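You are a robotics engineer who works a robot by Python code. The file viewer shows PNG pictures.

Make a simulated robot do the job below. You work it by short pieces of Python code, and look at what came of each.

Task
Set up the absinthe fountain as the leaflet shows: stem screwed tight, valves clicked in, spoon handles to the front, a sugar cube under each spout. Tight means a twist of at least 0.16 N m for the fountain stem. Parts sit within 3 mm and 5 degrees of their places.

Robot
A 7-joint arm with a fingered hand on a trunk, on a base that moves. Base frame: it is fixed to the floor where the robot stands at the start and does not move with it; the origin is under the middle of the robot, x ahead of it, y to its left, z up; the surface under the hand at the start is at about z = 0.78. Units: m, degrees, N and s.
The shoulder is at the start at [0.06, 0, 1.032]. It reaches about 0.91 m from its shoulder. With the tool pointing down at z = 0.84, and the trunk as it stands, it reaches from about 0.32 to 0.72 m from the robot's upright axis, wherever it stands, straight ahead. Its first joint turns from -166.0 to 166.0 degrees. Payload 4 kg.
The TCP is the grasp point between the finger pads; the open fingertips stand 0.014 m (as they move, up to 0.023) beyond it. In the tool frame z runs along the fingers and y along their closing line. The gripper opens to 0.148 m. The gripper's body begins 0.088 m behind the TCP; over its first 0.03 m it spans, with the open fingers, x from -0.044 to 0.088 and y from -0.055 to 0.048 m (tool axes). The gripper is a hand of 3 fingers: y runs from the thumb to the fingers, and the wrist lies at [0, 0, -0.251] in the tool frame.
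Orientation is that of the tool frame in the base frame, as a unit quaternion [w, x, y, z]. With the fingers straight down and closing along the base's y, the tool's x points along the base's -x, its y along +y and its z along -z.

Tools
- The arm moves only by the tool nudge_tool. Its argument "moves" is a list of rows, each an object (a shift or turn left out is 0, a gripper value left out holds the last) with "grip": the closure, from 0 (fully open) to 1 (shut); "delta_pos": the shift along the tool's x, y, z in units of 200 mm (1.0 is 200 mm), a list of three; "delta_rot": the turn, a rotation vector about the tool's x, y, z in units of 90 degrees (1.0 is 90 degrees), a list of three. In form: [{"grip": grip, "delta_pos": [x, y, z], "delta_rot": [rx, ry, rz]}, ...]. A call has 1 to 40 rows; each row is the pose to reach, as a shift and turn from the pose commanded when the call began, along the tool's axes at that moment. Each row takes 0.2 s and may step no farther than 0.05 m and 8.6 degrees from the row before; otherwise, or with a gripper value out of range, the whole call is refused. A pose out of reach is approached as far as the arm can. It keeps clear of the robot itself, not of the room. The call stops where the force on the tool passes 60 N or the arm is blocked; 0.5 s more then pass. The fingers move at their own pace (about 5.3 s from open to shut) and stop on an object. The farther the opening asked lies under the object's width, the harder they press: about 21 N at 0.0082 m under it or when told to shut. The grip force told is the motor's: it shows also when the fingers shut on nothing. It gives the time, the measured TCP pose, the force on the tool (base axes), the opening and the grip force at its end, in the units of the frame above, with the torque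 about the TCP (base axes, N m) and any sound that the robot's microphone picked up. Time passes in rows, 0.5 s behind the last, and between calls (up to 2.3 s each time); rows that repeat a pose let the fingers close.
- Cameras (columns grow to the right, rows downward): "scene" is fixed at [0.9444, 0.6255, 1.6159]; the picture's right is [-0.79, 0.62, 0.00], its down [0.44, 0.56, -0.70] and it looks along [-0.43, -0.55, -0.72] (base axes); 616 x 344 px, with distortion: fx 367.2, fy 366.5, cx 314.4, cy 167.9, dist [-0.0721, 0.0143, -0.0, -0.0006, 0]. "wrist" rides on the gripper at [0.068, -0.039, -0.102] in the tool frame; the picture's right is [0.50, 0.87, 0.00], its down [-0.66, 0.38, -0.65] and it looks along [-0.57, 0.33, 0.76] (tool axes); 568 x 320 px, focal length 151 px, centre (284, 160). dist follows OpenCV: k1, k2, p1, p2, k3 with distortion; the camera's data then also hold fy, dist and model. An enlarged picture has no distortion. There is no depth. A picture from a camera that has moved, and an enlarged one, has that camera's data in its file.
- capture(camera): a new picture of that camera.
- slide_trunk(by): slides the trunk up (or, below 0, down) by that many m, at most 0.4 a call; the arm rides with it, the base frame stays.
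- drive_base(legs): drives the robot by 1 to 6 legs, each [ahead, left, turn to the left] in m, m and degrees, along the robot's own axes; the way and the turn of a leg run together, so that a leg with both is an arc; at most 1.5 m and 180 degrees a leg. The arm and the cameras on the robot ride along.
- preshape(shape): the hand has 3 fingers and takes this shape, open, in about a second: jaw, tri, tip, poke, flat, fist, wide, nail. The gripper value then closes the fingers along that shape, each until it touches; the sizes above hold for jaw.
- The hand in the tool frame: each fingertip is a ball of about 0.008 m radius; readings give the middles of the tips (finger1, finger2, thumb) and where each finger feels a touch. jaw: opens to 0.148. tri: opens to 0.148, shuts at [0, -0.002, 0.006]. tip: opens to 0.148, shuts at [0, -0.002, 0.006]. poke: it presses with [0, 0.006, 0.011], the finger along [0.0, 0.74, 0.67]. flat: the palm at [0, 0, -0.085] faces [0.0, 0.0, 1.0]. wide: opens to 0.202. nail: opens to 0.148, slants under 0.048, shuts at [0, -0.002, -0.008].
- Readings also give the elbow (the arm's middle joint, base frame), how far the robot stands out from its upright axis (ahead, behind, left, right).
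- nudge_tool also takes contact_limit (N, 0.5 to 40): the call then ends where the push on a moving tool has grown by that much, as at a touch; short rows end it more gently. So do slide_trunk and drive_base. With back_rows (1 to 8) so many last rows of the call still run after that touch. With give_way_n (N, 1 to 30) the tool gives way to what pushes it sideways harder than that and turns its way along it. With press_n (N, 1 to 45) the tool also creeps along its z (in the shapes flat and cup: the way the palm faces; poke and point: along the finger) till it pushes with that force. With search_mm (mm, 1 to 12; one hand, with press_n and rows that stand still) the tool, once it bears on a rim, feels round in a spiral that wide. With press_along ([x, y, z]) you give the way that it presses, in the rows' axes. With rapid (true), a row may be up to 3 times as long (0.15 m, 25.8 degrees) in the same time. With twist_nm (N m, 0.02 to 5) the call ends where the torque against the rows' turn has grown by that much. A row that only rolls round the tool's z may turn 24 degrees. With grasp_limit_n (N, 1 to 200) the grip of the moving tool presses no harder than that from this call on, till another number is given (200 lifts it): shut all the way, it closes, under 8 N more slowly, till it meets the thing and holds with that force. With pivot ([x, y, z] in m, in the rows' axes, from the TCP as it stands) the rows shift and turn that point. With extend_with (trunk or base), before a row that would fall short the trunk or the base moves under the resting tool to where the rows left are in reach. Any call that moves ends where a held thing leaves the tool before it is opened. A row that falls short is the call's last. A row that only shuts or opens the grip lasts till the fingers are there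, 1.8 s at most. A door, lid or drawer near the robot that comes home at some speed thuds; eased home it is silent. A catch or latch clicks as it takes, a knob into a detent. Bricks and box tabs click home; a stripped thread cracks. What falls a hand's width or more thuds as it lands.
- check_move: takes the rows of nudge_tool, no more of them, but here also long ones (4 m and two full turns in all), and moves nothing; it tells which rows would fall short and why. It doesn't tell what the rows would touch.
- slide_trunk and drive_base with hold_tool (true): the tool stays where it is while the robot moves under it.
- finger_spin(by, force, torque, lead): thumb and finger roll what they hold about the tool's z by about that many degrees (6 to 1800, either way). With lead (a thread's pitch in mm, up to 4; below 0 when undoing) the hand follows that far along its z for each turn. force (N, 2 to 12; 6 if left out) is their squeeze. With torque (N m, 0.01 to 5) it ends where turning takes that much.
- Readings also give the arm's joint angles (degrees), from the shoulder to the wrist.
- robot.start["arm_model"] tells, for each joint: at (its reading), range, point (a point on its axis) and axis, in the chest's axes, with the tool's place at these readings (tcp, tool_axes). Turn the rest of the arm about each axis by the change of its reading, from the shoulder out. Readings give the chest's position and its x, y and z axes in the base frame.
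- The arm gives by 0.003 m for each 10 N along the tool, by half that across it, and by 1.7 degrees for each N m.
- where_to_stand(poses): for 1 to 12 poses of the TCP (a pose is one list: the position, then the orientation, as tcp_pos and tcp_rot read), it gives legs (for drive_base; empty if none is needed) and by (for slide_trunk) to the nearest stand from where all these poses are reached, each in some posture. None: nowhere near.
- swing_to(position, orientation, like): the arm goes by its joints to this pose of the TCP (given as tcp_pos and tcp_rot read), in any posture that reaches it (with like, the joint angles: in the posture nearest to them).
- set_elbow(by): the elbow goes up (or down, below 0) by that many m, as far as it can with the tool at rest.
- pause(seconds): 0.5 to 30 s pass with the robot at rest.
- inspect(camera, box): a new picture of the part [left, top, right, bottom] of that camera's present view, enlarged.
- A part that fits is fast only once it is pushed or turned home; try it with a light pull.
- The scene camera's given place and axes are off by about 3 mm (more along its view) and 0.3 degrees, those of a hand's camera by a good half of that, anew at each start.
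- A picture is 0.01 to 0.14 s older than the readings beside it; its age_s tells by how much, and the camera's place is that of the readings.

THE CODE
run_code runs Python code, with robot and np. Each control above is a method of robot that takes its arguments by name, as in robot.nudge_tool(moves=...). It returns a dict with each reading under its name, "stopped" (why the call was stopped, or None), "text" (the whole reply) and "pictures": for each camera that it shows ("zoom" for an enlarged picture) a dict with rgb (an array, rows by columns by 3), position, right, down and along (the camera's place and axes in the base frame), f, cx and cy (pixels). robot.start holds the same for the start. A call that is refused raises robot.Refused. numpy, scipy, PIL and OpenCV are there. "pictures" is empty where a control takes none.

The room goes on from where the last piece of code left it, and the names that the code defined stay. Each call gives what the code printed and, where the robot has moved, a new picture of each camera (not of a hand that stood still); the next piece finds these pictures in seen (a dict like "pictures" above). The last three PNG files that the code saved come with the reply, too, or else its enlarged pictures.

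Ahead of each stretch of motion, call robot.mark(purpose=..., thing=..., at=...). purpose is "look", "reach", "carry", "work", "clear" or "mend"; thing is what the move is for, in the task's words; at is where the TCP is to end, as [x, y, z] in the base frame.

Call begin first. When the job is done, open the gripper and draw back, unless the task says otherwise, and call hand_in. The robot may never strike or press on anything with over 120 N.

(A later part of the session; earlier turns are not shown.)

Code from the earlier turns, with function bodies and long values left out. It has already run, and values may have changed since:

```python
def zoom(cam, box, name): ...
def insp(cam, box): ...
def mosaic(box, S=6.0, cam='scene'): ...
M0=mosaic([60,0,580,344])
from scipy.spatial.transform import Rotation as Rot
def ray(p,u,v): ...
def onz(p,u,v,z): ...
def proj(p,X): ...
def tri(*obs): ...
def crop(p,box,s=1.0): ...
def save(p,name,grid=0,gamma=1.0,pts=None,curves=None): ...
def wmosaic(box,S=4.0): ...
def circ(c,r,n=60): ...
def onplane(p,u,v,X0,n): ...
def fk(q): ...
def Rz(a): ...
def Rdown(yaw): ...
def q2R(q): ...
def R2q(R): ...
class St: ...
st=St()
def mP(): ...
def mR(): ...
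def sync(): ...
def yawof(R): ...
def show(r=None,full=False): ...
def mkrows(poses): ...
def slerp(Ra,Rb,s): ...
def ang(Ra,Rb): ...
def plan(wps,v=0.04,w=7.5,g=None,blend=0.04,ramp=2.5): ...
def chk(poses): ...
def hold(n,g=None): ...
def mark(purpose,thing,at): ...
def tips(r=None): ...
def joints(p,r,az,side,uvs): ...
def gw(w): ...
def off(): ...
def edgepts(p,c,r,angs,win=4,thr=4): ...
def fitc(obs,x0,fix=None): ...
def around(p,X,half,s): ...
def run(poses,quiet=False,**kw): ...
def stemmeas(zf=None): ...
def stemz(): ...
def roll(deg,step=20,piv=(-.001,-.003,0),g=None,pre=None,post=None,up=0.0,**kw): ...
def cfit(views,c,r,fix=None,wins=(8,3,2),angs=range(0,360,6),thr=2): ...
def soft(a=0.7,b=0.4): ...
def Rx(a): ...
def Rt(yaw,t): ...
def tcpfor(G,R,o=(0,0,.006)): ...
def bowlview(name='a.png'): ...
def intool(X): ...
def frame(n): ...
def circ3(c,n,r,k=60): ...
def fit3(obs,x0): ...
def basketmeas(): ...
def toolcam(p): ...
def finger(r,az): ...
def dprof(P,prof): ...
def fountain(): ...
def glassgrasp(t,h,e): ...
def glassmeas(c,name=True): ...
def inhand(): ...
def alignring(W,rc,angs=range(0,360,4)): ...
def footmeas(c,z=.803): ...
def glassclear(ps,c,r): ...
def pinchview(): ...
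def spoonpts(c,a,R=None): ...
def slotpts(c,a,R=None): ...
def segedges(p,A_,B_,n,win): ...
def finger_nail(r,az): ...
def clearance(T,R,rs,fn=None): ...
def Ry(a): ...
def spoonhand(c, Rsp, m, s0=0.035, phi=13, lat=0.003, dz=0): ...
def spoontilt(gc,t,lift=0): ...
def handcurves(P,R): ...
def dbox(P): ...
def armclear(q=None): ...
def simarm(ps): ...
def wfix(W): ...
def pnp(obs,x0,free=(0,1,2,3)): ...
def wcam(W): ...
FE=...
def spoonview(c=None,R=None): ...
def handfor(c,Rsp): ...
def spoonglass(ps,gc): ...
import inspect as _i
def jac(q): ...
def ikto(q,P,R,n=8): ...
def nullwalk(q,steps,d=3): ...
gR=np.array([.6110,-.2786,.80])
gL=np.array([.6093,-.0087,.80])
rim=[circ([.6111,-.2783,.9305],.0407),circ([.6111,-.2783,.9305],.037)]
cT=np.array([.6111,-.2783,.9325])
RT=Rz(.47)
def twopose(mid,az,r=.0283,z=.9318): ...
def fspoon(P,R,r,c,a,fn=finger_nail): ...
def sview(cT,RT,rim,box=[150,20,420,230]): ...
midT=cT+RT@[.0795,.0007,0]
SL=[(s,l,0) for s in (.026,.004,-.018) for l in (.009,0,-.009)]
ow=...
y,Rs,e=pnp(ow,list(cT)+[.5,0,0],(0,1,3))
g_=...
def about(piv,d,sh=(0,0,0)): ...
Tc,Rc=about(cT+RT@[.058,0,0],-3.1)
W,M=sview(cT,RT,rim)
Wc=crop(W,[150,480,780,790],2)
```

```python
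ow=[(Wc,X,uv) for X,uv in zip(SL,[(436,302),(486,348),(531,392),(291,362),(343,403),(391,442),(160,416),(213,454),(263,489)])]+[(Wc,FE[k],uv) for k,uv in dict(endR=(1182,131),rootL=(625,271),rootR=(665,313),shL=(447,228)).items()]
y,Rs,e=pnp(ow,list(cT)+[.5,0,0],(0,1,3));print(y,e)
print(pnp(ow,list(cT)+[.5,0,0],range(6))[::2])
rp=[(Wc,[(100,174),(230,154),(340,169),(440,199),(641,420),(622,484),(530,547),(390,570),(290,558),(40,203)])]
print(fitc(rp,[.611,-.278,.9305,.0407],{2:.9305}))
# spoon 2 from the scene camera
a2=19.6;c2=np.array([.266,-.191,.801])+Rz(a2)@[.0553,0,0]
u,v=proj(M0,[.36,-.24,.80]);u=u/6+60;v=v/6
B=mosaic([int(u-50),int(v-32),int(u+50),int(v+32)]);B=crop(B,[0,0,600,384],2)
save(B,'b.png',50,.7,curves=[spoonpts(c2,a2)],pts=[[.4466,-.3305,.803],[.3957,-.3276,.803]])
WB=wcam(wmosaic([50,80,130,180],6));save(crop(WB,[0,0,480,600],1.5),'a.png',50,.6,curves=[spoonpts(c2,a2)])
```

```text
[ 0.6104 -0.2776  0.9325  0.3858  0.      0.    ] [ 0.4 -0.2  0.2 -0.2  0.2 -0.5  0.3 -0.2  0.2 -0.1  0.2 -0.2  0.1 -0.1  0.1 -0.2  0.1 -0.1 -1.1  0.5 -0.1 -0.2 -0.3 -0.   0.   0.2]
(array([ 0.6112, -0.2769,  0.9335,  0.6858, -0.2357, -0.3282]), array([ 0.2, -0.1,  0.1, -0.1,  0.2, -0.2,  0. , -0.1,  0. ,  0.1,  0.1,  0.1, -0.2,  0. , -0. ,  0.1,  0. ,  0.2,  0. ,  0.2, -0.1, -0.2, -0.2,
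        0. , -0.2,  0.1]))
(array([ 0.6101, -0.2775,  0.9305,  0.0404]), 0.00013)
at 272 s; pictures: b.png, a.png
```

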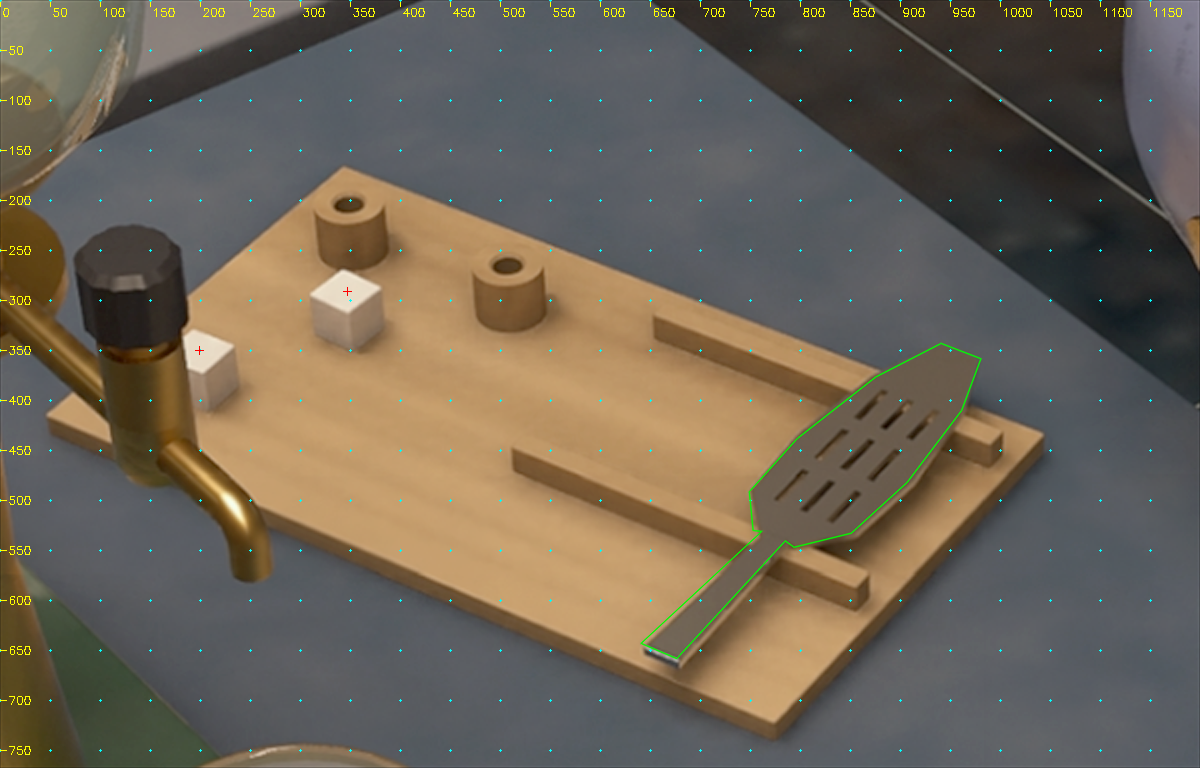

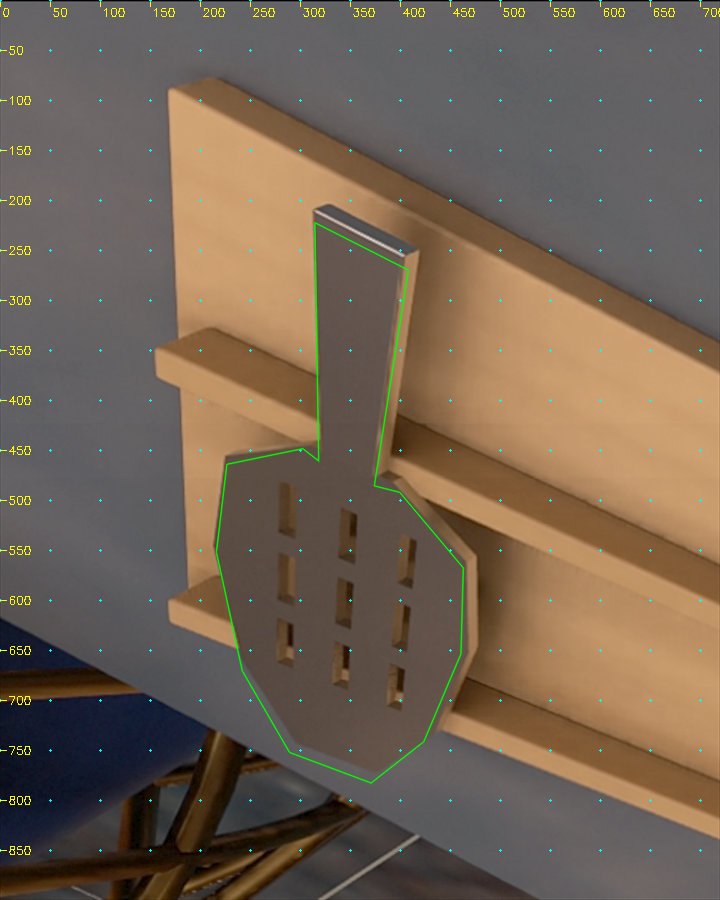

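```python
WBc=crop(WB,[0,0,480,600],1.5)
ob=[(B,X,uv) for X,uv in zip(SL,[(845,507),(818,496),(791,486),(884,465),(858,454),(831,444),(923,424),(897,414),(871,404)])]+[(B,FE['endL'],(680,661)),(B,FE['endR'],(643,648))]
y,Rs,e=pnp(ob,list(c2)+[a2,0,0],(0,1,3));print(y,e)
ow=[(WBc,X,uv) for X,uv in zip(SL,[(287,510),(348,535),(407,561),(286,578),(345,603),(401,626),(285,642),(341,665),(395,686)])]+[(WBc,FE['endL'],(313,212)),(WBc,FE['endR'],(405,257))]
print(pnp(ob+ow,list(c2)+[a2,0,0],(0,1,2,3))[::2])
c2=y[:3];a2=y[3]
Th,Rh=spoonhand(c2,Rz(a2),1,s0=.034,phi=18,lat=.004);Th=Th+[0,0,.028];print(Th,yawof(Rh))
Tu,Ru=about(midT,11)
ps1=plan([(Tu,Ru),(Tu+[.003,0,.03],Ru)],v=.012,w=4,blend=.004)
ps=plan([(Tu,Ru),(Tu+[.004,0,.032],Ru),([.685,-.385,.975],Rdown(-135)),([.52,-.385,.975],Rdown(-128)),(Th+[.01,-.02,.05],Rh),(Th,Rh)],v=.025,w=4,blend=[.006,.012,.04,.06,.03])
ps=[(P,R,gw(.041) if i<12 else gw(.049)) for i,(P,R,g) in enumerate(ps)]
for (P,R,g),q in zip(ps,simarm(ps)):
    r_=.008+(1-g)*.074;P=P-[0,0,.0012];print(np.round(P,4),clearance(P,R,[r_]*3,finger_nail),fspoon(P,R,r_,cT,.47),spoonglass([(P,R,g)],gR)[1],armclear(q))
print(q);chk(ps)
```

```text
[ 0.3174 -0.1723  0.801  20.0779  0.      0.    ] [-0.4 -0.  -0.2  0.1  0.  -0.  -0.1  0.2 -0.2  0.5  0.1  0.4 -0.1  0.4 -0.1  0.4 -0.1  0.4  0.4 -0.8  0.7 -1.4]
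(array([ 0.318 , -0.1719,  0.7998, 20.0403,  0.    ,  0.    ]), array([-0.6,  1.3, -0.4,  1.5, -0.2,  1.4, -0.4,  1.6, -0.4,  1.8, -0.1,  1.8, -0.3,  1.8, -0.3,  1.8, -0.3,  1.8,  0.1,  0.6,  0.4,  0. , -0. ,
        0.4, -0.2,  0.7, -0.2,  0.5, -0.2,  0.9, -0.4,  0.6, -0.2,  0.7, -0.3,  1. , -0.2,  0.8,  0. ,  1. , -0.6,  0.7, -0.2,  1.4]))
[ 0.348  -0.1569  0.823 ] -111.92206691968654
[ 0.6834 -0.2662  0.9242] [15.2 88.4 42.  33.9] [-1.6  1.3 20.7] 10.0 7.9
[ 0.683  -0.2665  0.9242] [14.9 87.7 43.1 32.2] [-0.6  2.  19.1] 11.3 8.4
[ 0.6823 -0.267   0.9242] [14.4 86.5 44.9 29.7] [ 0.8  3.3 16.6] 13.2 9.2
[ 0.6818 -0.2675  0.9252] [14.  85.2 46.9 26.8] [ 2.2  4.4 13.9] 11.7 10.6
[ 0.6847 -0.2682  0.9491] [16.9 87.  51.3 21.9] [17.9 19.4 25.3] 26.7 24.7
[ 0.6855 -0.2882  0.9593] [26.2 91.  64.5 17. ] [26.3 39.6 26.9] 32.0 41.8
[ 0.6854 -0.3121  0.9629] [35.7 98.  81.4 17.4] [35.9 58.2 31. ] 35.4 56.6
[ 0.6852 -0.336   0.9665] [ 48.8 106.5 100.5  17.2] [53.8 77.7 40.2] 41.8 70.7
[ 0.6834 -0.3597  0.97  ] [ 64.1 117.3 120.3  30.8] [74.1 98.6 51.4] 49.7 84.2
[ 0.6701 -0.3789  0.9729] [ 63.9 119.4 130.8  43.3] [ 90.2 114.2  64.4] 56.3 100.4
[ 0.6471 -0.3849  0.9738] [ 48.8 108.8 130.   49.4] [ 91.1 118.4  69.1] 58.3 114.0
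[ 0.6229 -0.385   0.9738] [ 34.   94.4 127.5  58.3] [ 86.3 117.5  71.4] 60.4 123.4
[ 0.5987 -0.385   0.9738] [ 27.1  82.2 132.7  73.5] [ 82.9 122.9  73.5] 65.9 132.2
[ 0.5746 -0.3848  0.9737] [ 30.7  72.2 137.7  91.9] [ 80.8 125.   79.4] 67.7 140.8
[ 0.5507 -0.382   0.9723] [ 41.2  65.4 143.4 109.3] [ 77.7 126.1  85.7] 65.1 147.4
[ 0.528  -0.3746  0.9687] [ 54.5  61.  147.1 123.7] [ 70.6 124.6  89.6] 61.5 150.1
[ 0.5079 -0.3627  0.9629] [ 68.9  59.6 148.6 134.6] [ 60.5 118.7  93.3] 57.6 148.3
[ 0.491  -0.3473  0.9553] [ 83.3  62.  148.3 143.8] [ 47.7 111.7  97.4] 54.1 142.8
[ 0.4769 -0.3296  0.9467] [ 89.4  69.3 147.7 152.6] [ 37.9 105.4 103.2] 53.3 133.7
[ 0.463  -0.3119  0.9379] [ 94.8  82.7 150.1 163.9] [ 40.4 103.6 113.3] 58.7 126.6
[ 0.4492 -0.2941  0.9292] [103.7 100.1 155.6 174.7] [ 51.  106.8 126.5] 68.9 121.5
[ 0.4354 -0.2763  0.9205] [115.6 115.4 164.  180.6] [ 66.2 114.5 141.2] 82.5 119.2
[ 0.4215 -0.2585  0.9118] [117.2 123.3 175.1 188.6] [ 84.8 125.5 157.9] 98.7 119.3
[ 0.4077 -0.2407  0.9031] [119.5 130.8 187.  198.4] [105.3 135.1 176.2] 117.3 121.7
[ 0.3938 -0.2229  0.8944] [124.1 141.5 197.4 209.9] [127.3 145.8 195.6] 137.8 126.2
[ 0.38   -0.2052  0.8857] [130.7 155.  205.  222.9] [150.4 157.8 215.8] 159.6 132.8
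[ 0.3665 -0.1877  0.8759] [139.2 167.6 212.4 237.3] [173.7 171.1 233. ] 181.5 141.3
[ 0.3566 -0.1732  0.8595] [146.8 176.3 220.8 249.5] [192.9 183.8 246.3] 198.7 148.8
[ 0.3515 -0.1639  0.8393] [152.1 181.7 229.3 259.3] [205.4 194.1 254.4] 208.1 152.6
[ 0.3488 -0.1586  0.8261] [156.2 184.8 234.4 265.8] [212.5 200.9 259.5] 214.5 152.6
[ 0.348  -0.1569  0.8218] [157.7 185.9 234.7 267.7] [214.9 203.3 261.4] 216.7 152.3
[ 20.9432  37.0641   2.1103 147.8572  14.5972  -5.071  -11.8758]
31 rows: would fall short: row 29, 30, 31 (row 29: joint 4 at its end (1 is at the shoulder); short by 0.012 m and 0.0 degrees; the last pose is in reach with the trunk moved by -0.2 m; with extend_with the robot looks for a place from which the rows are in reach)
fingertips at the last pose, as now bent (base frame): [[0.369, -0.14, 0.831], [0.351, -0.185, 0.831], [0.321, -0.146, 0.831]]
at 272 s; pictures: scene, wrist
```

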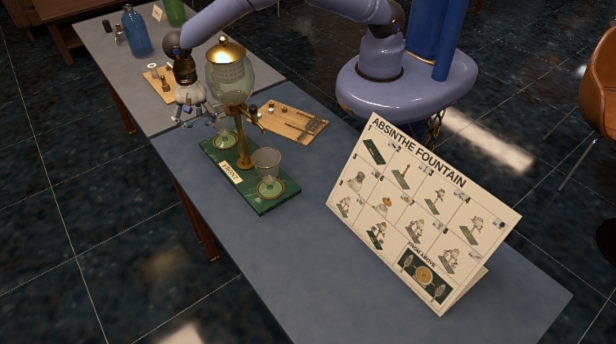

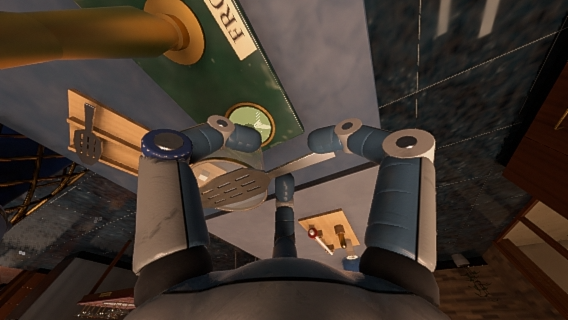

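```python
def ikb(q,P,R,ch,n=25):
    q=q.copy()
    for it in range(n):
        p,Rq,_=fk(q);e=np.r_[P-ch-p,Rot.from_matrix(R@Rq.T).as_rotvec()]
        q=q+np.linalg.pinv(jac(q))@e*(.25 if it<n-6 else 1)
    return q
def armclear2(q,ch):
    old=st.r;st.r=dict(old);st.r['chest position']=ch;v=armclear(q);st.r=old;return v
Tg,Rg=spoonhand(c2,Rz(a2),1,s0=.035,phi=17,lat=.0045)
Tp,Rp=spoonhand(*spoontilt(gL,14,.008),1,phi=14)
poses=dict(hover=(Th,Rh),lift=(Th+[.02,0,.04],Rh),grasp=(Tg,Rg),place=(Tp,Rp),adj=(np.array([.683,-.02,.924]),Rdown(-150)),cubeR=(tcpfor([.611,-.2783,.9415],Rt(0,18)),Rt(0,18)),cubeL=(tcpfor([.6097,-.008,.9415],Rt(180,18)),Rt(180,18)))
for b in [(.06,-.079),(.03,-.079),(.02,-.079),(.04,-.04),(.06,0)]:
    ch=np.array([b[0],b[1],1.1522]);print(b)
    for k,(P,R) in poses.items():
        az=np.degrees(np.arctan2(P[1]-b[1],P[0]-b[0]-.06))
        q=ikb(np.array([-az,45,0,100,0,35,(-97-yawof(R)+az+180)%360-180.]),P,R,ch);print('  ',k,np.round(q),armclear2(q,ch))
```

```text
(0.06, -0.079)
   hover [ 19.  37.   0. 148.   3.  -5.   0.] 151.9
   lift [ 17.  28.  -1. 146.   3.   6.   2.] 135.9
   grasp [ 19.  44.   1. 146.   3. -10.   1.] 141.8
   place [-8. 54. -1. 68.  2. 72. 52.] 45.5
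   adj [-7. 51. -2. 76.  2. 54. 65.] 30.8
   cubeR [  34.   50.    8.   76.   11.   64. -124.] 103.7
   cubeL [-27.  42. -14.  91. -10.  52. 112.] 103.5
(0.03, -0.079)
   hover [ 17.  37.   0. 143.   3.  -0.   2.] 155.8
   lift [ 15.  30.  -1. 141.   3.  10.   4.] 135.9
   grasp [ 17.  44.   0. 141.   3.  -4.   3.] 149.4
   place [-7. 61. -1. 55.  2. 78. 52.] 41.4
   adj [-7. 56. -2. 65.  2. 59. 65.] 28.5
   cubeR [  32.   54.    8.   67.   10.   68. -122.] 103.7
   cubeL [-25.  47. -14.  83.  -9.  56. 110.] 103.5
(0.02, -0.079)
   hover [ 16.  38.  -0. 141.   3.   1.   3.] 156.7
   lift [ 14.  30.  -1. 139.   3.  11.   4.] 135.9
   grasp [ 16.  44.   0. 139.   3.  -3.   4.] 151.6
   place [-7. 63. -1. 50.  2. 81. 52.] 39.8
   adj [-6. 58. -2. 61.  2. 61. 65.] 27.6
   cubeR [  32.   56.    8.   63.   10.   70. -121.] 103.7
   cubeL [-24.  48. -13.  80.  -9.  57. 110.] 103.5
(0.04, -0.04)
   hover [ 25.  38.  -0. 142.   3.   1.  -6.] 156.2
   lift [ 23.  30.  -1. 140.   3.  10.  -4.] 135.9
   grasp [ 25.  44.   0. 140.   3.  -4.  -5.] 150.8
   place [-4. 58. -1. 61.  2. 75. 48.] 47.9
   adj [-3. 54. -2. 70.  2. 57. 61.] 32.7
   cubeR [  35.   57.    7.   62.   10.   71. -125.] 102.0
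   cubeL [-22.  44. -14.  89. -10.  52. 108.] 103.5
(0.06, 0)
   hover [ 34.  38.  -0. 141.   3.   1. -16.] 156.4
   lift [ 31.  30.  -1. 140.   3.  10. -13.] 135.9
   grasp [ 35.  44.   0. 140.   3.  -3. -14.] 151.8
   place [-1. 53. -2. 69.  1. 71. 44.] 54.4
   adj [ 1. 50. -2. 76.  2. 53. 57.] 36.8
   cubeR [  39.   58.    7.   60.    9.   73. -129.] 95.5
   cubeL [-20.  40. -16.  96. -11.  48. 105.] 103.5
at 272 s; pictures: none, as the robot has not moved
```

```python
Th2=Th+[.03,0,.003]
ps=plan([(Tu,Ru),(Tu+[.004,0,.032],Ru),([.685,-.385,.975],Rdown(-135)),([.52,-.385,.975],Rdown(-128)),(Th2+[.01,-.02,.05],Rh),(Th2,Rh)],v=.027,w=4,blend=[.006,.012,.04,.06,.03])
ps=[(P,R,gw(.041) if i<12 else gw(.049)) for i,(P,R,g) in enumerate(ps)]
mark('reach','spoon',Th)
r=run(ps)
if not r['stopped']:
    def drive(leg,**kw):
        o=off();dR=mR().T@st.R;b0=np.array(st.r['robot x, y, heading'])
        st.r=robot.drive_base(legs=[leg],**kw);b1=np.array(st.r['robot x, y, heading']);print(b0,b1)
        if not kw.get('hold_tool'): st.P=mP()+[.0003,-.0002,.0012];st.R=Rz(b1[2]-b0[2])@st.R
        show(full=True)
    drive([-.03,0,0])
    W=wcam(wmosaic([180,20,400,240],4));save(W,'a.png',50,.6,curves=[spoonpts(c2,a2)])
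    u,v=proj(M0,cT+[.025,0,0]);u=u/6+60;v=v/6;M=mosaic([int(u-45),int(v-35),int(u+45),int(v+30)]);M=crop(M,[50,90,490,330],2.6);save(M,'b.png',50,.7,curves=rim+[spoonpts(cT,0,RT)])
```

```text
tcp_pos: [0.378, -0.1574, 0.8271] | force: [-0.2, 0.0, 0.1] | torque: [0.03, -0.02, -0.02] | grip_width: 0.0491 | grip_force: 0.0 | fingertips: [[0.0283, 0.0157, -0.0086], [-0.0283, 0.0162, -0.0073], [0.0, -0.0326, -0.0072]] | joint angles: [17.1, 36.7, 0.2, 142.9, 13.2, 0.3, -8.3]
  yaw -111.92 z-axis [ 0.0005  0.0028 -1.    ] cmd-meas mm [-0.0438  0.5151 -1.1   ]
[ 0.0604 -0.0791  0.1   ] [ 0.0313 -0.0761 -0.2   ]
time_s: 279.5 | tcp_pos: [0.3458, -0.158, 0.8262] | tcp_rot: [-0.001, 0.829, 0.56, 0.001] | force: [0.7, 0.1, -0.8] | torque: [0.01, -0.03, 0.04] | grip_width: 0.0491 | grip_force: 0.1 | shape: nail | fingertips: [[0.0283, 0.0157, -0.0086], [-0.0283, 0.0162, -0.0073], [0.0, -0.0326, -0.0072]] | joint angles: [17.2, 36.7, 0.2, 142.9, 13.2, 0.4, -8.3] | elbow: [0.311, -0.1489, 1.4014] | trunk travel left (down, up): [-0.587, 0.003] | robot x, y, heading: [0.0313, -0.0761, -0.2] | stands out: [0.387, 0.336, 0.332, 0.328] | chest position: [0.0303, -0.0785, 1.1521] | chest axes: [[1.0, 0.0002, -0.0004], [-0.0002, 1.0, 0.0], [0.0004, 0.0, 1.0]]
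  yaw -111.92 z-axis [ 0.0005  0.0028 -1.    ] cmd-meas mm [ 0.3 -0.2  1.2]
at 280 s; pictures: scene, wrist, a.png, b.png
```

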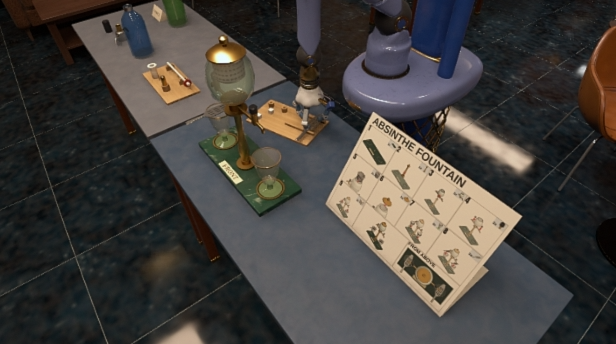

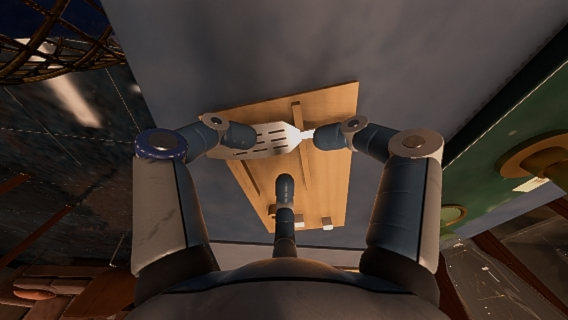

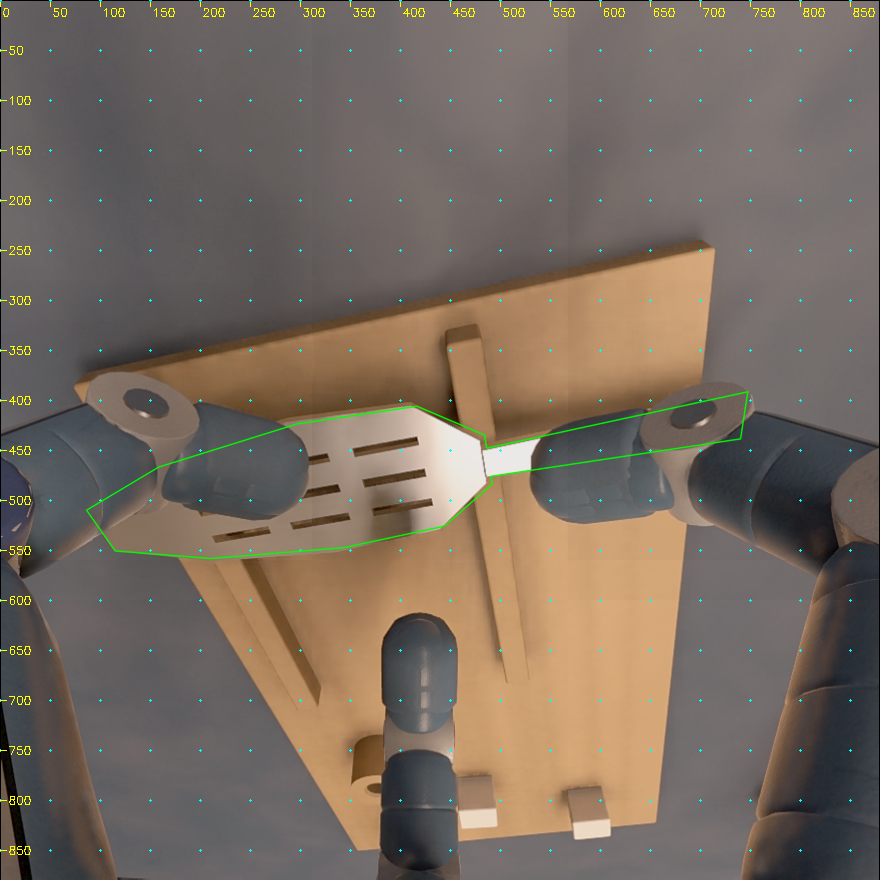

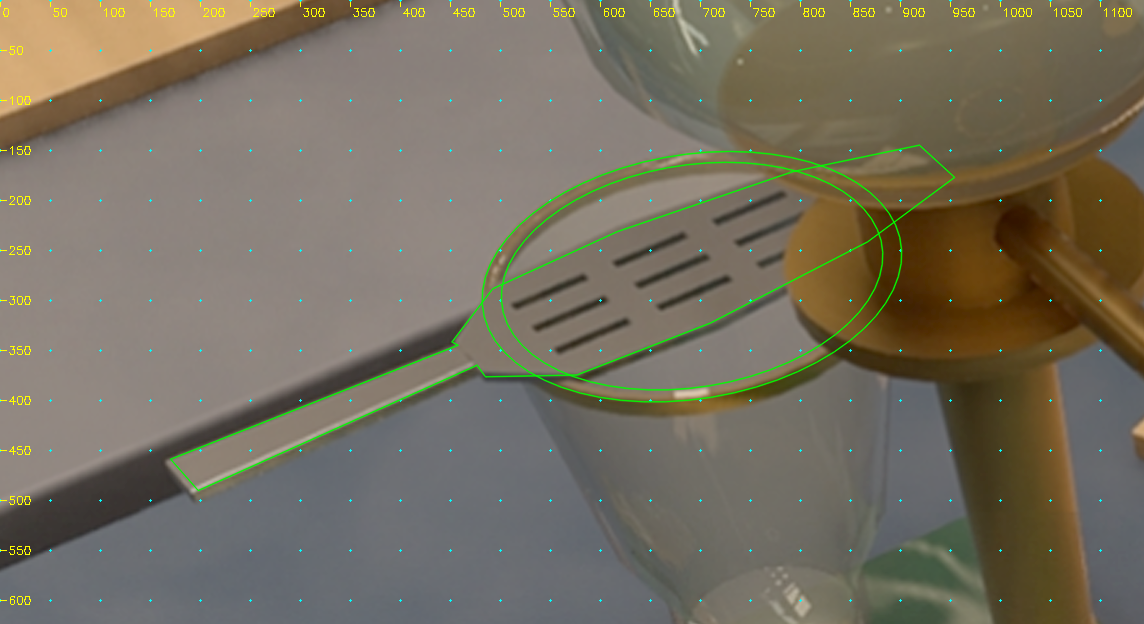

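```python
st.R=Rh;st.P=np.array([.3470,-.1573,.8262])
Wc=crop(W,[180,370,560,600],3);save(Wc,'a.png',50,.6)
WC=wcam(wmosaic([280,205,345,240],6));WC=crop(WC,[0,0,390,210],3);save(WC,'c.png',50,.7)
print(st.P-mP())
```

```text
[0.0012 0.0007 0.    ]
at 280 s; pictures: a.png, c.png
```

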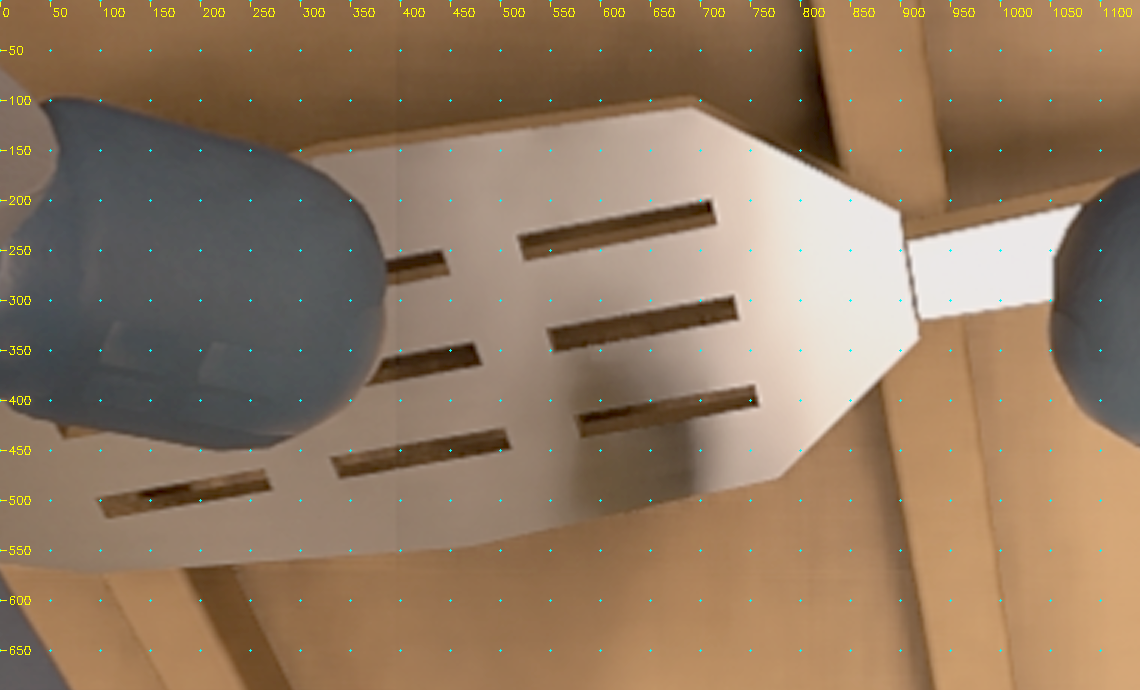

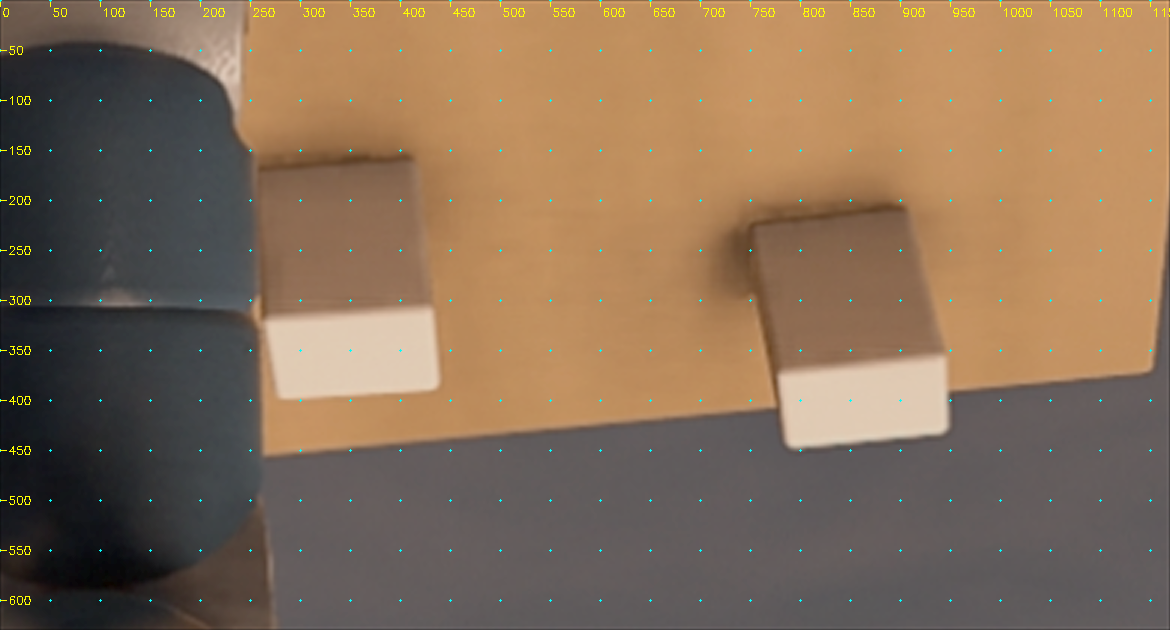

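```python
ow=[(Wc,SL[i],uv) for i,uv in {0:(618,230),1:(644,324),2:(668,411),5:(421,453),8:(184,494)}.items()]+[(Wc,FE[k],uv) for k,uv in dict(rootL=(908,241),rootR=(921,320),shL=(694,108),shR=(778,478)).items()]
print(pnp(ow,list(c2)+[a2,0,0],(0,1,3))[::2]);print(pnp(ow,list(c2)+[a2,0,0],(0,1,2,3))[::2]);print(pnp(ow,list(c2)+[a2,0,0],range(6))[::2])
print(pnp(ow+ob,list(c2)+[a2,0,0],(0,1,2,3))[::2])
# cubes
h=.008;K=dict(nl=(-h,h,0),nr=(h,h,0),fr=(h,-h,0),fl=(-h,-h,0),bl=(-h,h,-2*h),br=(h,h,-2*h))
o2=[(WC,K[k],uv) for k,uv in dict(nl=(263,318),nr=(433,306),fr=(441,389),fl=(277,400),bl=(257,168),br=(416,157)).items()]
o1=[(WC,K[k],uv) for k,uv in dict(nl=(777,371),nr=(947,355),fr=(950,433),fl=(786,450),bl=(751,223),br=(907,207)).items()]
s2=[(B,K[k],uv) for k,uv in dict(fl=(344,268),nl=(383,286),nr=(350,314),fr=(310,296),br=(353,350)).items()]
s1=[(B,K[k],uv) for k,uv in dict(fl=(197,329),nl=(235,344),nr=(202,374),br=(207,410)).items()]
for o,s,x in ((o1,s1,[.4466,-.3305,.803,20,0,0]),(o2,s2,[.3957,-.3276,.803,20,0,0])):
    print(pnp(o,x,(0,1,3))[::2]);print(pnp(s,x,(0,1,3))[::2]);print(pnp(o+s,x,(0,1,2,3))[::2])
```

```text
(array([ 0.3162, -0.1728,  0.801 , 19.8153,  0.    ,  0.    ]), array([ 0.1, -0.1,  0.1, -0.1,  0.1, -0.1,  0.1, -0.1,  0.1, -0.1, -0.3, -0.1, -0.3,  0.3,  0.1,  0.5,  0. , -0.5]))
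(array([ 0.3161, -0.172 ,  0.8023, 19.9017,  0.    ,  0.    ]), array([ 0.1, -0.1,  0.1, -0.1,  0.1,  0. , -0. ,  0.1, -0.2,  0.1, -0.1, -0.2, -0.1,  0.3,  0.1,  0.3,  0.1, -0.4]))
(array([ 0.3161, -0.172 ,  0.8021, 20.1537, -0.7663, -0.8153]), array([-0. , -0.2,  0. , -0.1,  0.1,  0.1,  0. ,  0.1, -0.1,  0. , -0.2, -0.2, -0.1,  0.4,  0. ,  0.1,  0.2, -0.2]))
(array([ 0.3164, -0.1735,  0.7998, 19.9913,  0.    ,  0.    ]), array([ 0.2, -0.1,  0.2, -0.1,  0.2, -0.2,  0.5, -0.1,  0.6, -0.1, -0.5, -0.2, -0.4,  0.2,  0.2,  0.6,  0.1, -0.7, -0.4, -0.2, -0.2, -0. ,  0.1,
       -0.1, -0.1,  0.1, -0.1,  0.4,  0.2,  0.3, -0.1,  0.4, -0.1,  0.4, -0. ,  0.4,  0.4, -1. ,  0.7, -1.6]))
(array([ 0.449 , -0.3336,  0.803 , 20.3733,  0.    ,  0.    ]), array([ 0.2,  0.5,  0.1,  0.4, -0.1, -0. ,  0.1, -0.1, -0.4, -0.3,  0.1, -0.5]))
(array([ 0.4466, -0.331 ,  0.803 , 17.1685,  0.    ,  0.    ]), array([-0.4, -0.9,  0.4,  0.2, -0.1, -0.7,  0.1,  1.3]))
(array([ 0.4473, -0.3299,  0.8047, 18.925 ,  0.    ,  0.    ]), array([ 0.4,  0.1,  0.5,  0.1, -0.2, -0.1, -0.2, -0.3, -0.3, -0.9,  0.5, -0.9, -0.9, -1.3,  0.2, -0.5,  0. , -1.2,  0.3,  0.8]))
(array([ 0.3969, -0.3306,  0.803 , 15.5302,  0.    ,  0.    ]), array([ 0.1,  0.3,  0.1,  0.4, -0. ,  0. ,  0. , -0. , -0.3, -0.4,  0.1, -0.4]))
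(array([ 0.3956, -0.328 ,  0.803 , 16.5626,  0.    ,  0.    ]), array([-0.3, -0.1,  0.2, -0. , -0.1, -0.6, -0.2, -0.7,  0.4,  1.4]))
(array([ 0.3962, -0.327 ,  0.8045, 16.198 ,  0.    ,  0.    ]), array([ 0. ,  0.1,  0.3,  0. ,  0.4, -0.2,  0.2, -0.2, -0.3, -0.8,  0.2, -1. , -0.2, -0.6,  0.1, -0.5, -0.2, -1.1, -0.3, -1.3,  0.3,  0.9]))
at 280 s; pictures: none, as the robot has not moved
```

```python
cw=np.array([.3162,-.1728,.801])
for uv in [(448,343),(481,337),(507,683),(528,679)]:
    print((onz(W,*uv,.7985)-cw)@Rz(19.9))
for uv in [(868,579),(858,589),(511,448)]:
    print((onz(B,*uv,.7985)-c2)@Rz(a2))
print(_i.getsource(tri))
print(tri([(W,(448,343)),(B,(868,579))]) if True else '')
print(tri([(W,(481,337)),(B,(858,589))]))
print(tri([(W,(477,323)),(B,(858,610))]))
print(tri([(Wc,(644,324)),(B,(818,496))]))
for s0,phi,lat,r_ in [(.035,17,.0045,.0325),(.035,14,.0035,.028),(.035,12,.003,.0235)]:
    T,R=spoonhand([0,0,0],np.eye(3),1,s0=s0,phi=phi,lat=lat)
    print(np.array([T+R@[r_*np.cos(a),r_*np.sin(a),-.008] for a in np.radians([30,150,270])]))
```

```text
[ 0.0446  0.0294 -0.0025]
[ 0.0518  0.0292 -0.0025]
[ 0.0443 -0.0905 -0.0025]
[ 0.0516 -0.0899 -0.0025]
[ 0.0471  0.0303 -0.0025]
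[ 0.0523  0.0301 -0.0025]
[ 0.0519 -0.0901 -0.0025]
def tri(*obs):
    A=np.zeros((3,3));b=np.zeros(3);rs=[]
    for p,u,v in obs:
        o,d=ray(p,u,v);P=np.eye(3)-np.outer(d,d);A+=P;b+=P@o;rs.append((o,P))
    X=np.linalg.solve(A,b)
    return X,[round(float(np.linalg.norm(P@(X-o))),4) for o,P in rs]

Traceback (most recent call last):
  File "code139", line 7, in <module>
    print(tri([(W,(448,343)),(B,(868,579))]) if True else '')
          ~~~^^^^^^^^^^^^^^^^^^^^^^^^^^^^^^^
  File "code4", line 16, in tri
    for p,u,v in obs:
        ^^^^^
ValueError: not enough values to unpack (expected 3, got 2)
at 280 s; pictures: none, as the robot has not moved
```

```python
print(tri((W,448,343),(B,868,579)))
print(tri((W,481,337),(B,858,589)))
print(tri((W,477,323),(B,859,610)))
print(tri((Wc,644,324),(B,818,496)))
for s0,phi,lat,r_ in [(.035,17,.0045,.0325),(.035,14,.0035,.028),(.035,12,.003,.0235)]:
    T,R=spoonhand([0,0,0],np.eye(3),1,s0=s0,phi=phi,lat=lat)
    print(np.array([T+R@[r_*np.cos(a),r_*np.sin(a),-.008] for a in np.radians([30,150,270])]))
import linecache
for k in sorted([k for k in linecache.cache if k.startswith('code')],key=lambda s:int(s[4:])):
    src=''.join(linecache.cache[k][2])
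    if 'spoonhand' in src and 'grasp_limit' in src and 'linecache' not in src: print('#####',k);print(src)
```

```text
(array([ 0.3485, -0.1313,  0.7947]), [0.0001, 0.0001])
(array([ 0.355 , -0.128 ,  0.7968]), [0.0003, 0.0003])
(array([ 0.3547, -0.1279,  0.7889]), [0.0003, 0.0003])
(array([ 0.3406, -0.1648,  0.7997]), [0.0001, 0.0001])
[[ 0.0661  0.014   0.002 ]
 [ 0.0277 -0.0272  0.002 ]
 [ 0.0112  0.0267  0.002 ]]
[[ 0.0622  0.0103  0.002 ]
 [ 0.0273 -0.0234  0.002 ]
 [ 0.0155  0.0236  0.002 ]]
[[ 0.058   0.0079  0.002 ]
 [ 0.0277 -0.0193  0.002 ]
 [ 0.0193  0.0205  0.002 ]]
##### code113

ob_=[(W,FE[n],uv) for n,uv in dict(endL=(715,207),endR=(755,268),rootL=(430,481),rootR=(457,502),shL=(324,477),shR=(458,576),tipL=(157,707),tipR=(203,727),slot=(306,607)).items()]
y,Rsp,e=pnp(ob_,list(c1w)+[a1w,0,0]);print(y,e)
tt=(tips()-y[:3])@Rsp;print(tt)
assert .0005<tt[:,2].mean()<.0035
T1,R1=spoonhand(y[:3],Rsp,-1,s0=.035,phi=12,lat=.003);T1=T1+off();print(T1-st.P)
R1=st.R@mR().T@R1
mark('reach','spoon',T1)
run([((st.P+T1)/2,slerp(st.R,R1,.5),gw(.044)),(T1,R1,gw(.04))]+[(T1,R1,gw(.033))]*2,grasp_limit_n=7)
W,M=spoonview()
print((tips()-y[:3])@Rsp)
at 280 s; pictures: none, as the robot has not moved
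```

```python
Tg,Rg=spoonhand([.3174,-.1722,.801],Rz(19.95),1,s0=.0355,phi=17,lat=.0045)
mark('reach','spoon',Tg)
run(plan([(Tg+[0,0,.0005],Rg)],v=.006,w=2),contact_limit=3)
W=wcam(wmosaic([180,20,400,240],4));save(W,'a.png',50,.6,curves=[spoonpts(c2,a2)],pts=list(tips()))
print((tips()-c2)@Rz(a2))
```

```text
tcp_pos: [0.349, -0.1557, 0.7945] | force: [0.1, -0.5, 0.1] | torque: [-0.01, 0.02, -0.01] | grip_width: 0.0491 | grip_force: 0.1 | fingertips: [[0.0283, 0.0157, -0.0086], [-0.0283, 0.0162, -0.0073], [0.0, -0.0326, -0.0072]] | joint angles: [18.2, 43.4, 1.6, 140.7, 13.5, -4.1, -7.6]
  yaw -112.84 z-axis [ 0.0006  0.0028 -1.    ] cmd-meas mm [ 0.2343 -0.1574  1.    ]
[[ 0.0661  0.0148  0.0022]
 [ 0.028  -0.027   0.0007]
 [ 0.0115  0.0269  0.0007]]
at 281 s; pictures: scene, wrist, a.png
```

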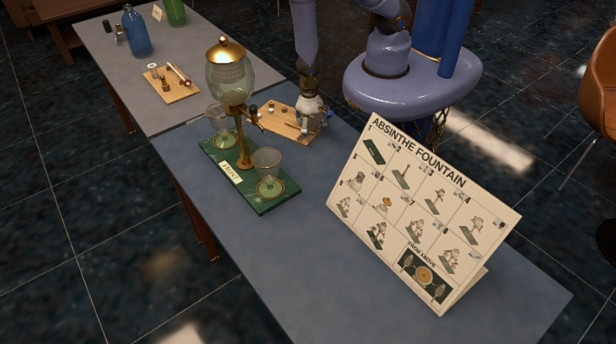

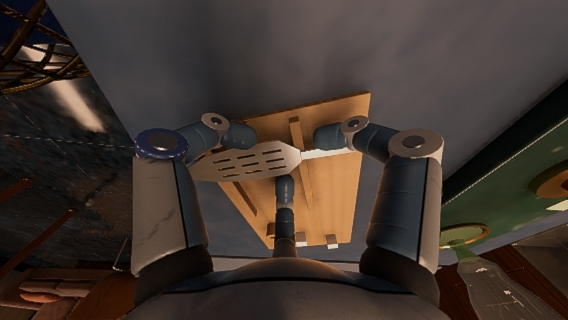

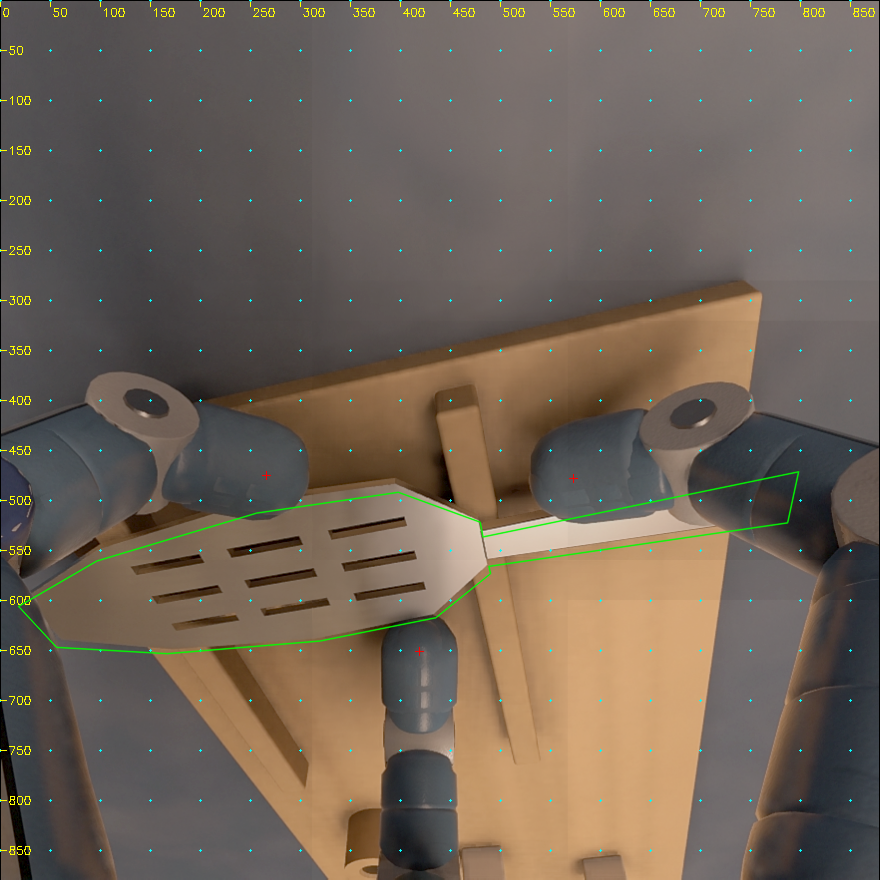

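```python
ow=[(W,X,uv) for X,uv in zip(SL,[(367.5,528),(379,561),(390,592),(265,547),(281,578),(295,607),(167.5,565),(187,594),(205.5,623)])]+[(W,FE[k],uv) for k,uv in dict(rootL=(484,531),rootR=(488,559),shL=(397,484),shR=(436,612),tipR=(59,643)).items()]
y,Rsp,e=pnp(ow,list(c2)+[a2,0,0]);print(y,e)
tt=(tips()-y[:3])@Rsp;print(tt)
assert .0003<tt[:,2].mean()<.0035
T1,R1=spoonhand(y[:3],Rsp,1,s0=.0355,phi=12,lat=.003);T1=T1+off();print(T1-st.P)
R1=st.R@mR().T@R1
mark('reach','spoon',T1)
run([((st.P+T1)/2,slerp(st.R,R1,.5),gw(.044)),(T1,R1,gw(.04))]+[(T1,R1,gw(.033))]*2,grasp_limit_n=7)
W=wcam(wmosaic([180,20,400,240],4));save(W,'a.png',50,.6,pts=list(tips()))
print((tips()-y[:3])@Rsp)
```

```text
[ 0.3172 -0.1715  0.8002 20.3322  0.      0.    ] [ 0.2 -0.1  0.3 -0.1  0.3 -0.2  0.1  0.   0.1  0.1  0.3  0.1 -0.   0.1  0.1  0.3  0.1 -0.  -0.5 -0.3 -0.1  0.1 -0.1  0.2 -0.2 -0.1 -0.6 -0.1]
[[ 0.0661  0.0136  0.003 ]
 [ 0.0278 -0.028   0.0015]
 [ 0.0115  0.026   0.0015]]
[ 0.0004 -0.0006 -0.0003]
tcp_pos: [0.3491, -0.1558, 0.795] | force: [0.3, -1.3, 4.6] | mean force: [-0.94, 0.23, 4.16] | torque: [-0.05, 0.0, -0.06] | grip_width: 0.0401 | grip_force: 4.5 | fingertips: [[0.0205, 0.0129, -0.0096], [-0.0238, 0.0149, -0.0097], [0.0, -0.0271, -0.0084]] | touch: [[0.015, 0.0143, -0.0036], [-0.0209, 0.0109, -0.0037], [-0.0041, -0.0254, -0.0028]] | joint angles: [18.2, 43.3, 1.7, 140.7, 16.0, -4.1, -5.1]
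  yaw -117.74 z-axis [-0.0004  0.0045 -1.    ] cmd-meas mm [ 0.5537 -0.6702  0.2008]
[[ 0.0592  0.0077  0.0044]
 [ 0.0276 -0.0234  0.0044]
 [ 0.0173  0.0237  0.0033]]
at 283 s; pictures: scene, wrist, a.png
```

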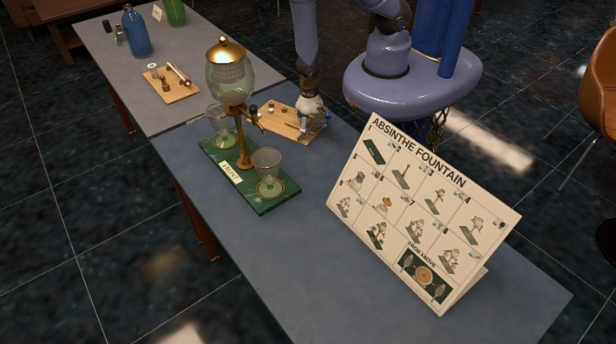

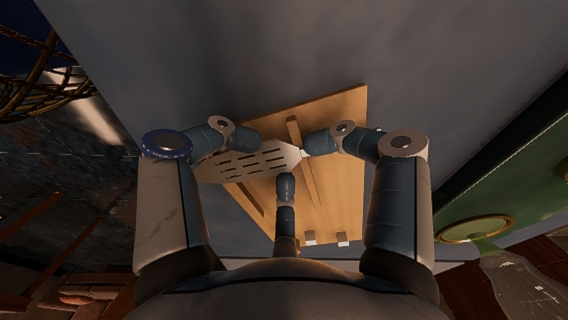

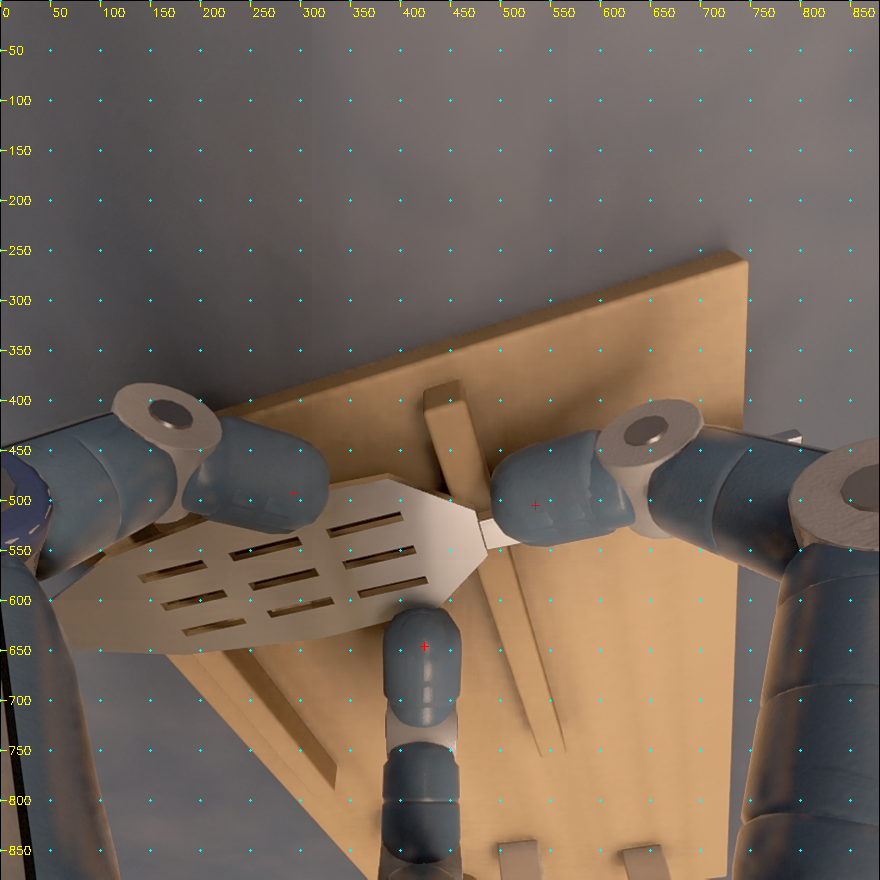

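```python
mark('carry','spoon',st.P+[0,0,.016])
run(plan([(st.P+[0,0,.016],st.R)],v=.004,w=2))
W=wcam(wmosaic([180,20,400,240],4));save(W,'a.png',50,.6,pts=list(tips()))
u,v=proj(M0,mP());u=u/6+60;v=v/6;M=mosaic([int(u-45),int(v-35),int(u+45),int(v+30)]);M=crop(M,[100,80,440,330],3);save(M,'b.png',50,.7)
```

```text
tcp_pos: [0.3491, -0.1559, 0.8119] | force: [0.1, -0.4, -0.9] | torque: [-0.02, 0.01, -0.01] | grip_width: 0.0384 | grip_force: 4.9 | fingertips: [[0.0207, 0.0103, -0.0103], [-0.0231, 0.0149, -0.0082], [0.0002, -0.0285, -0.0079]] | touch: [[0.0144, 0.0125, -0.0023], [-0.0205, 0.0107, -0.0017], [-0.0043, -0.024, -0.0037]] | joint angles: [17.5, 40.0, 1.0, 141.7, 16.1, -1.8, -5.0]
  yaw -117.74 z-axis [-0.0004  0.0045 -1.    ] cmd-meas mm [ 0.5537 -0.5702 -0.6992]
at 284 s; pictures: scene, wrist, a.png, b.png
```

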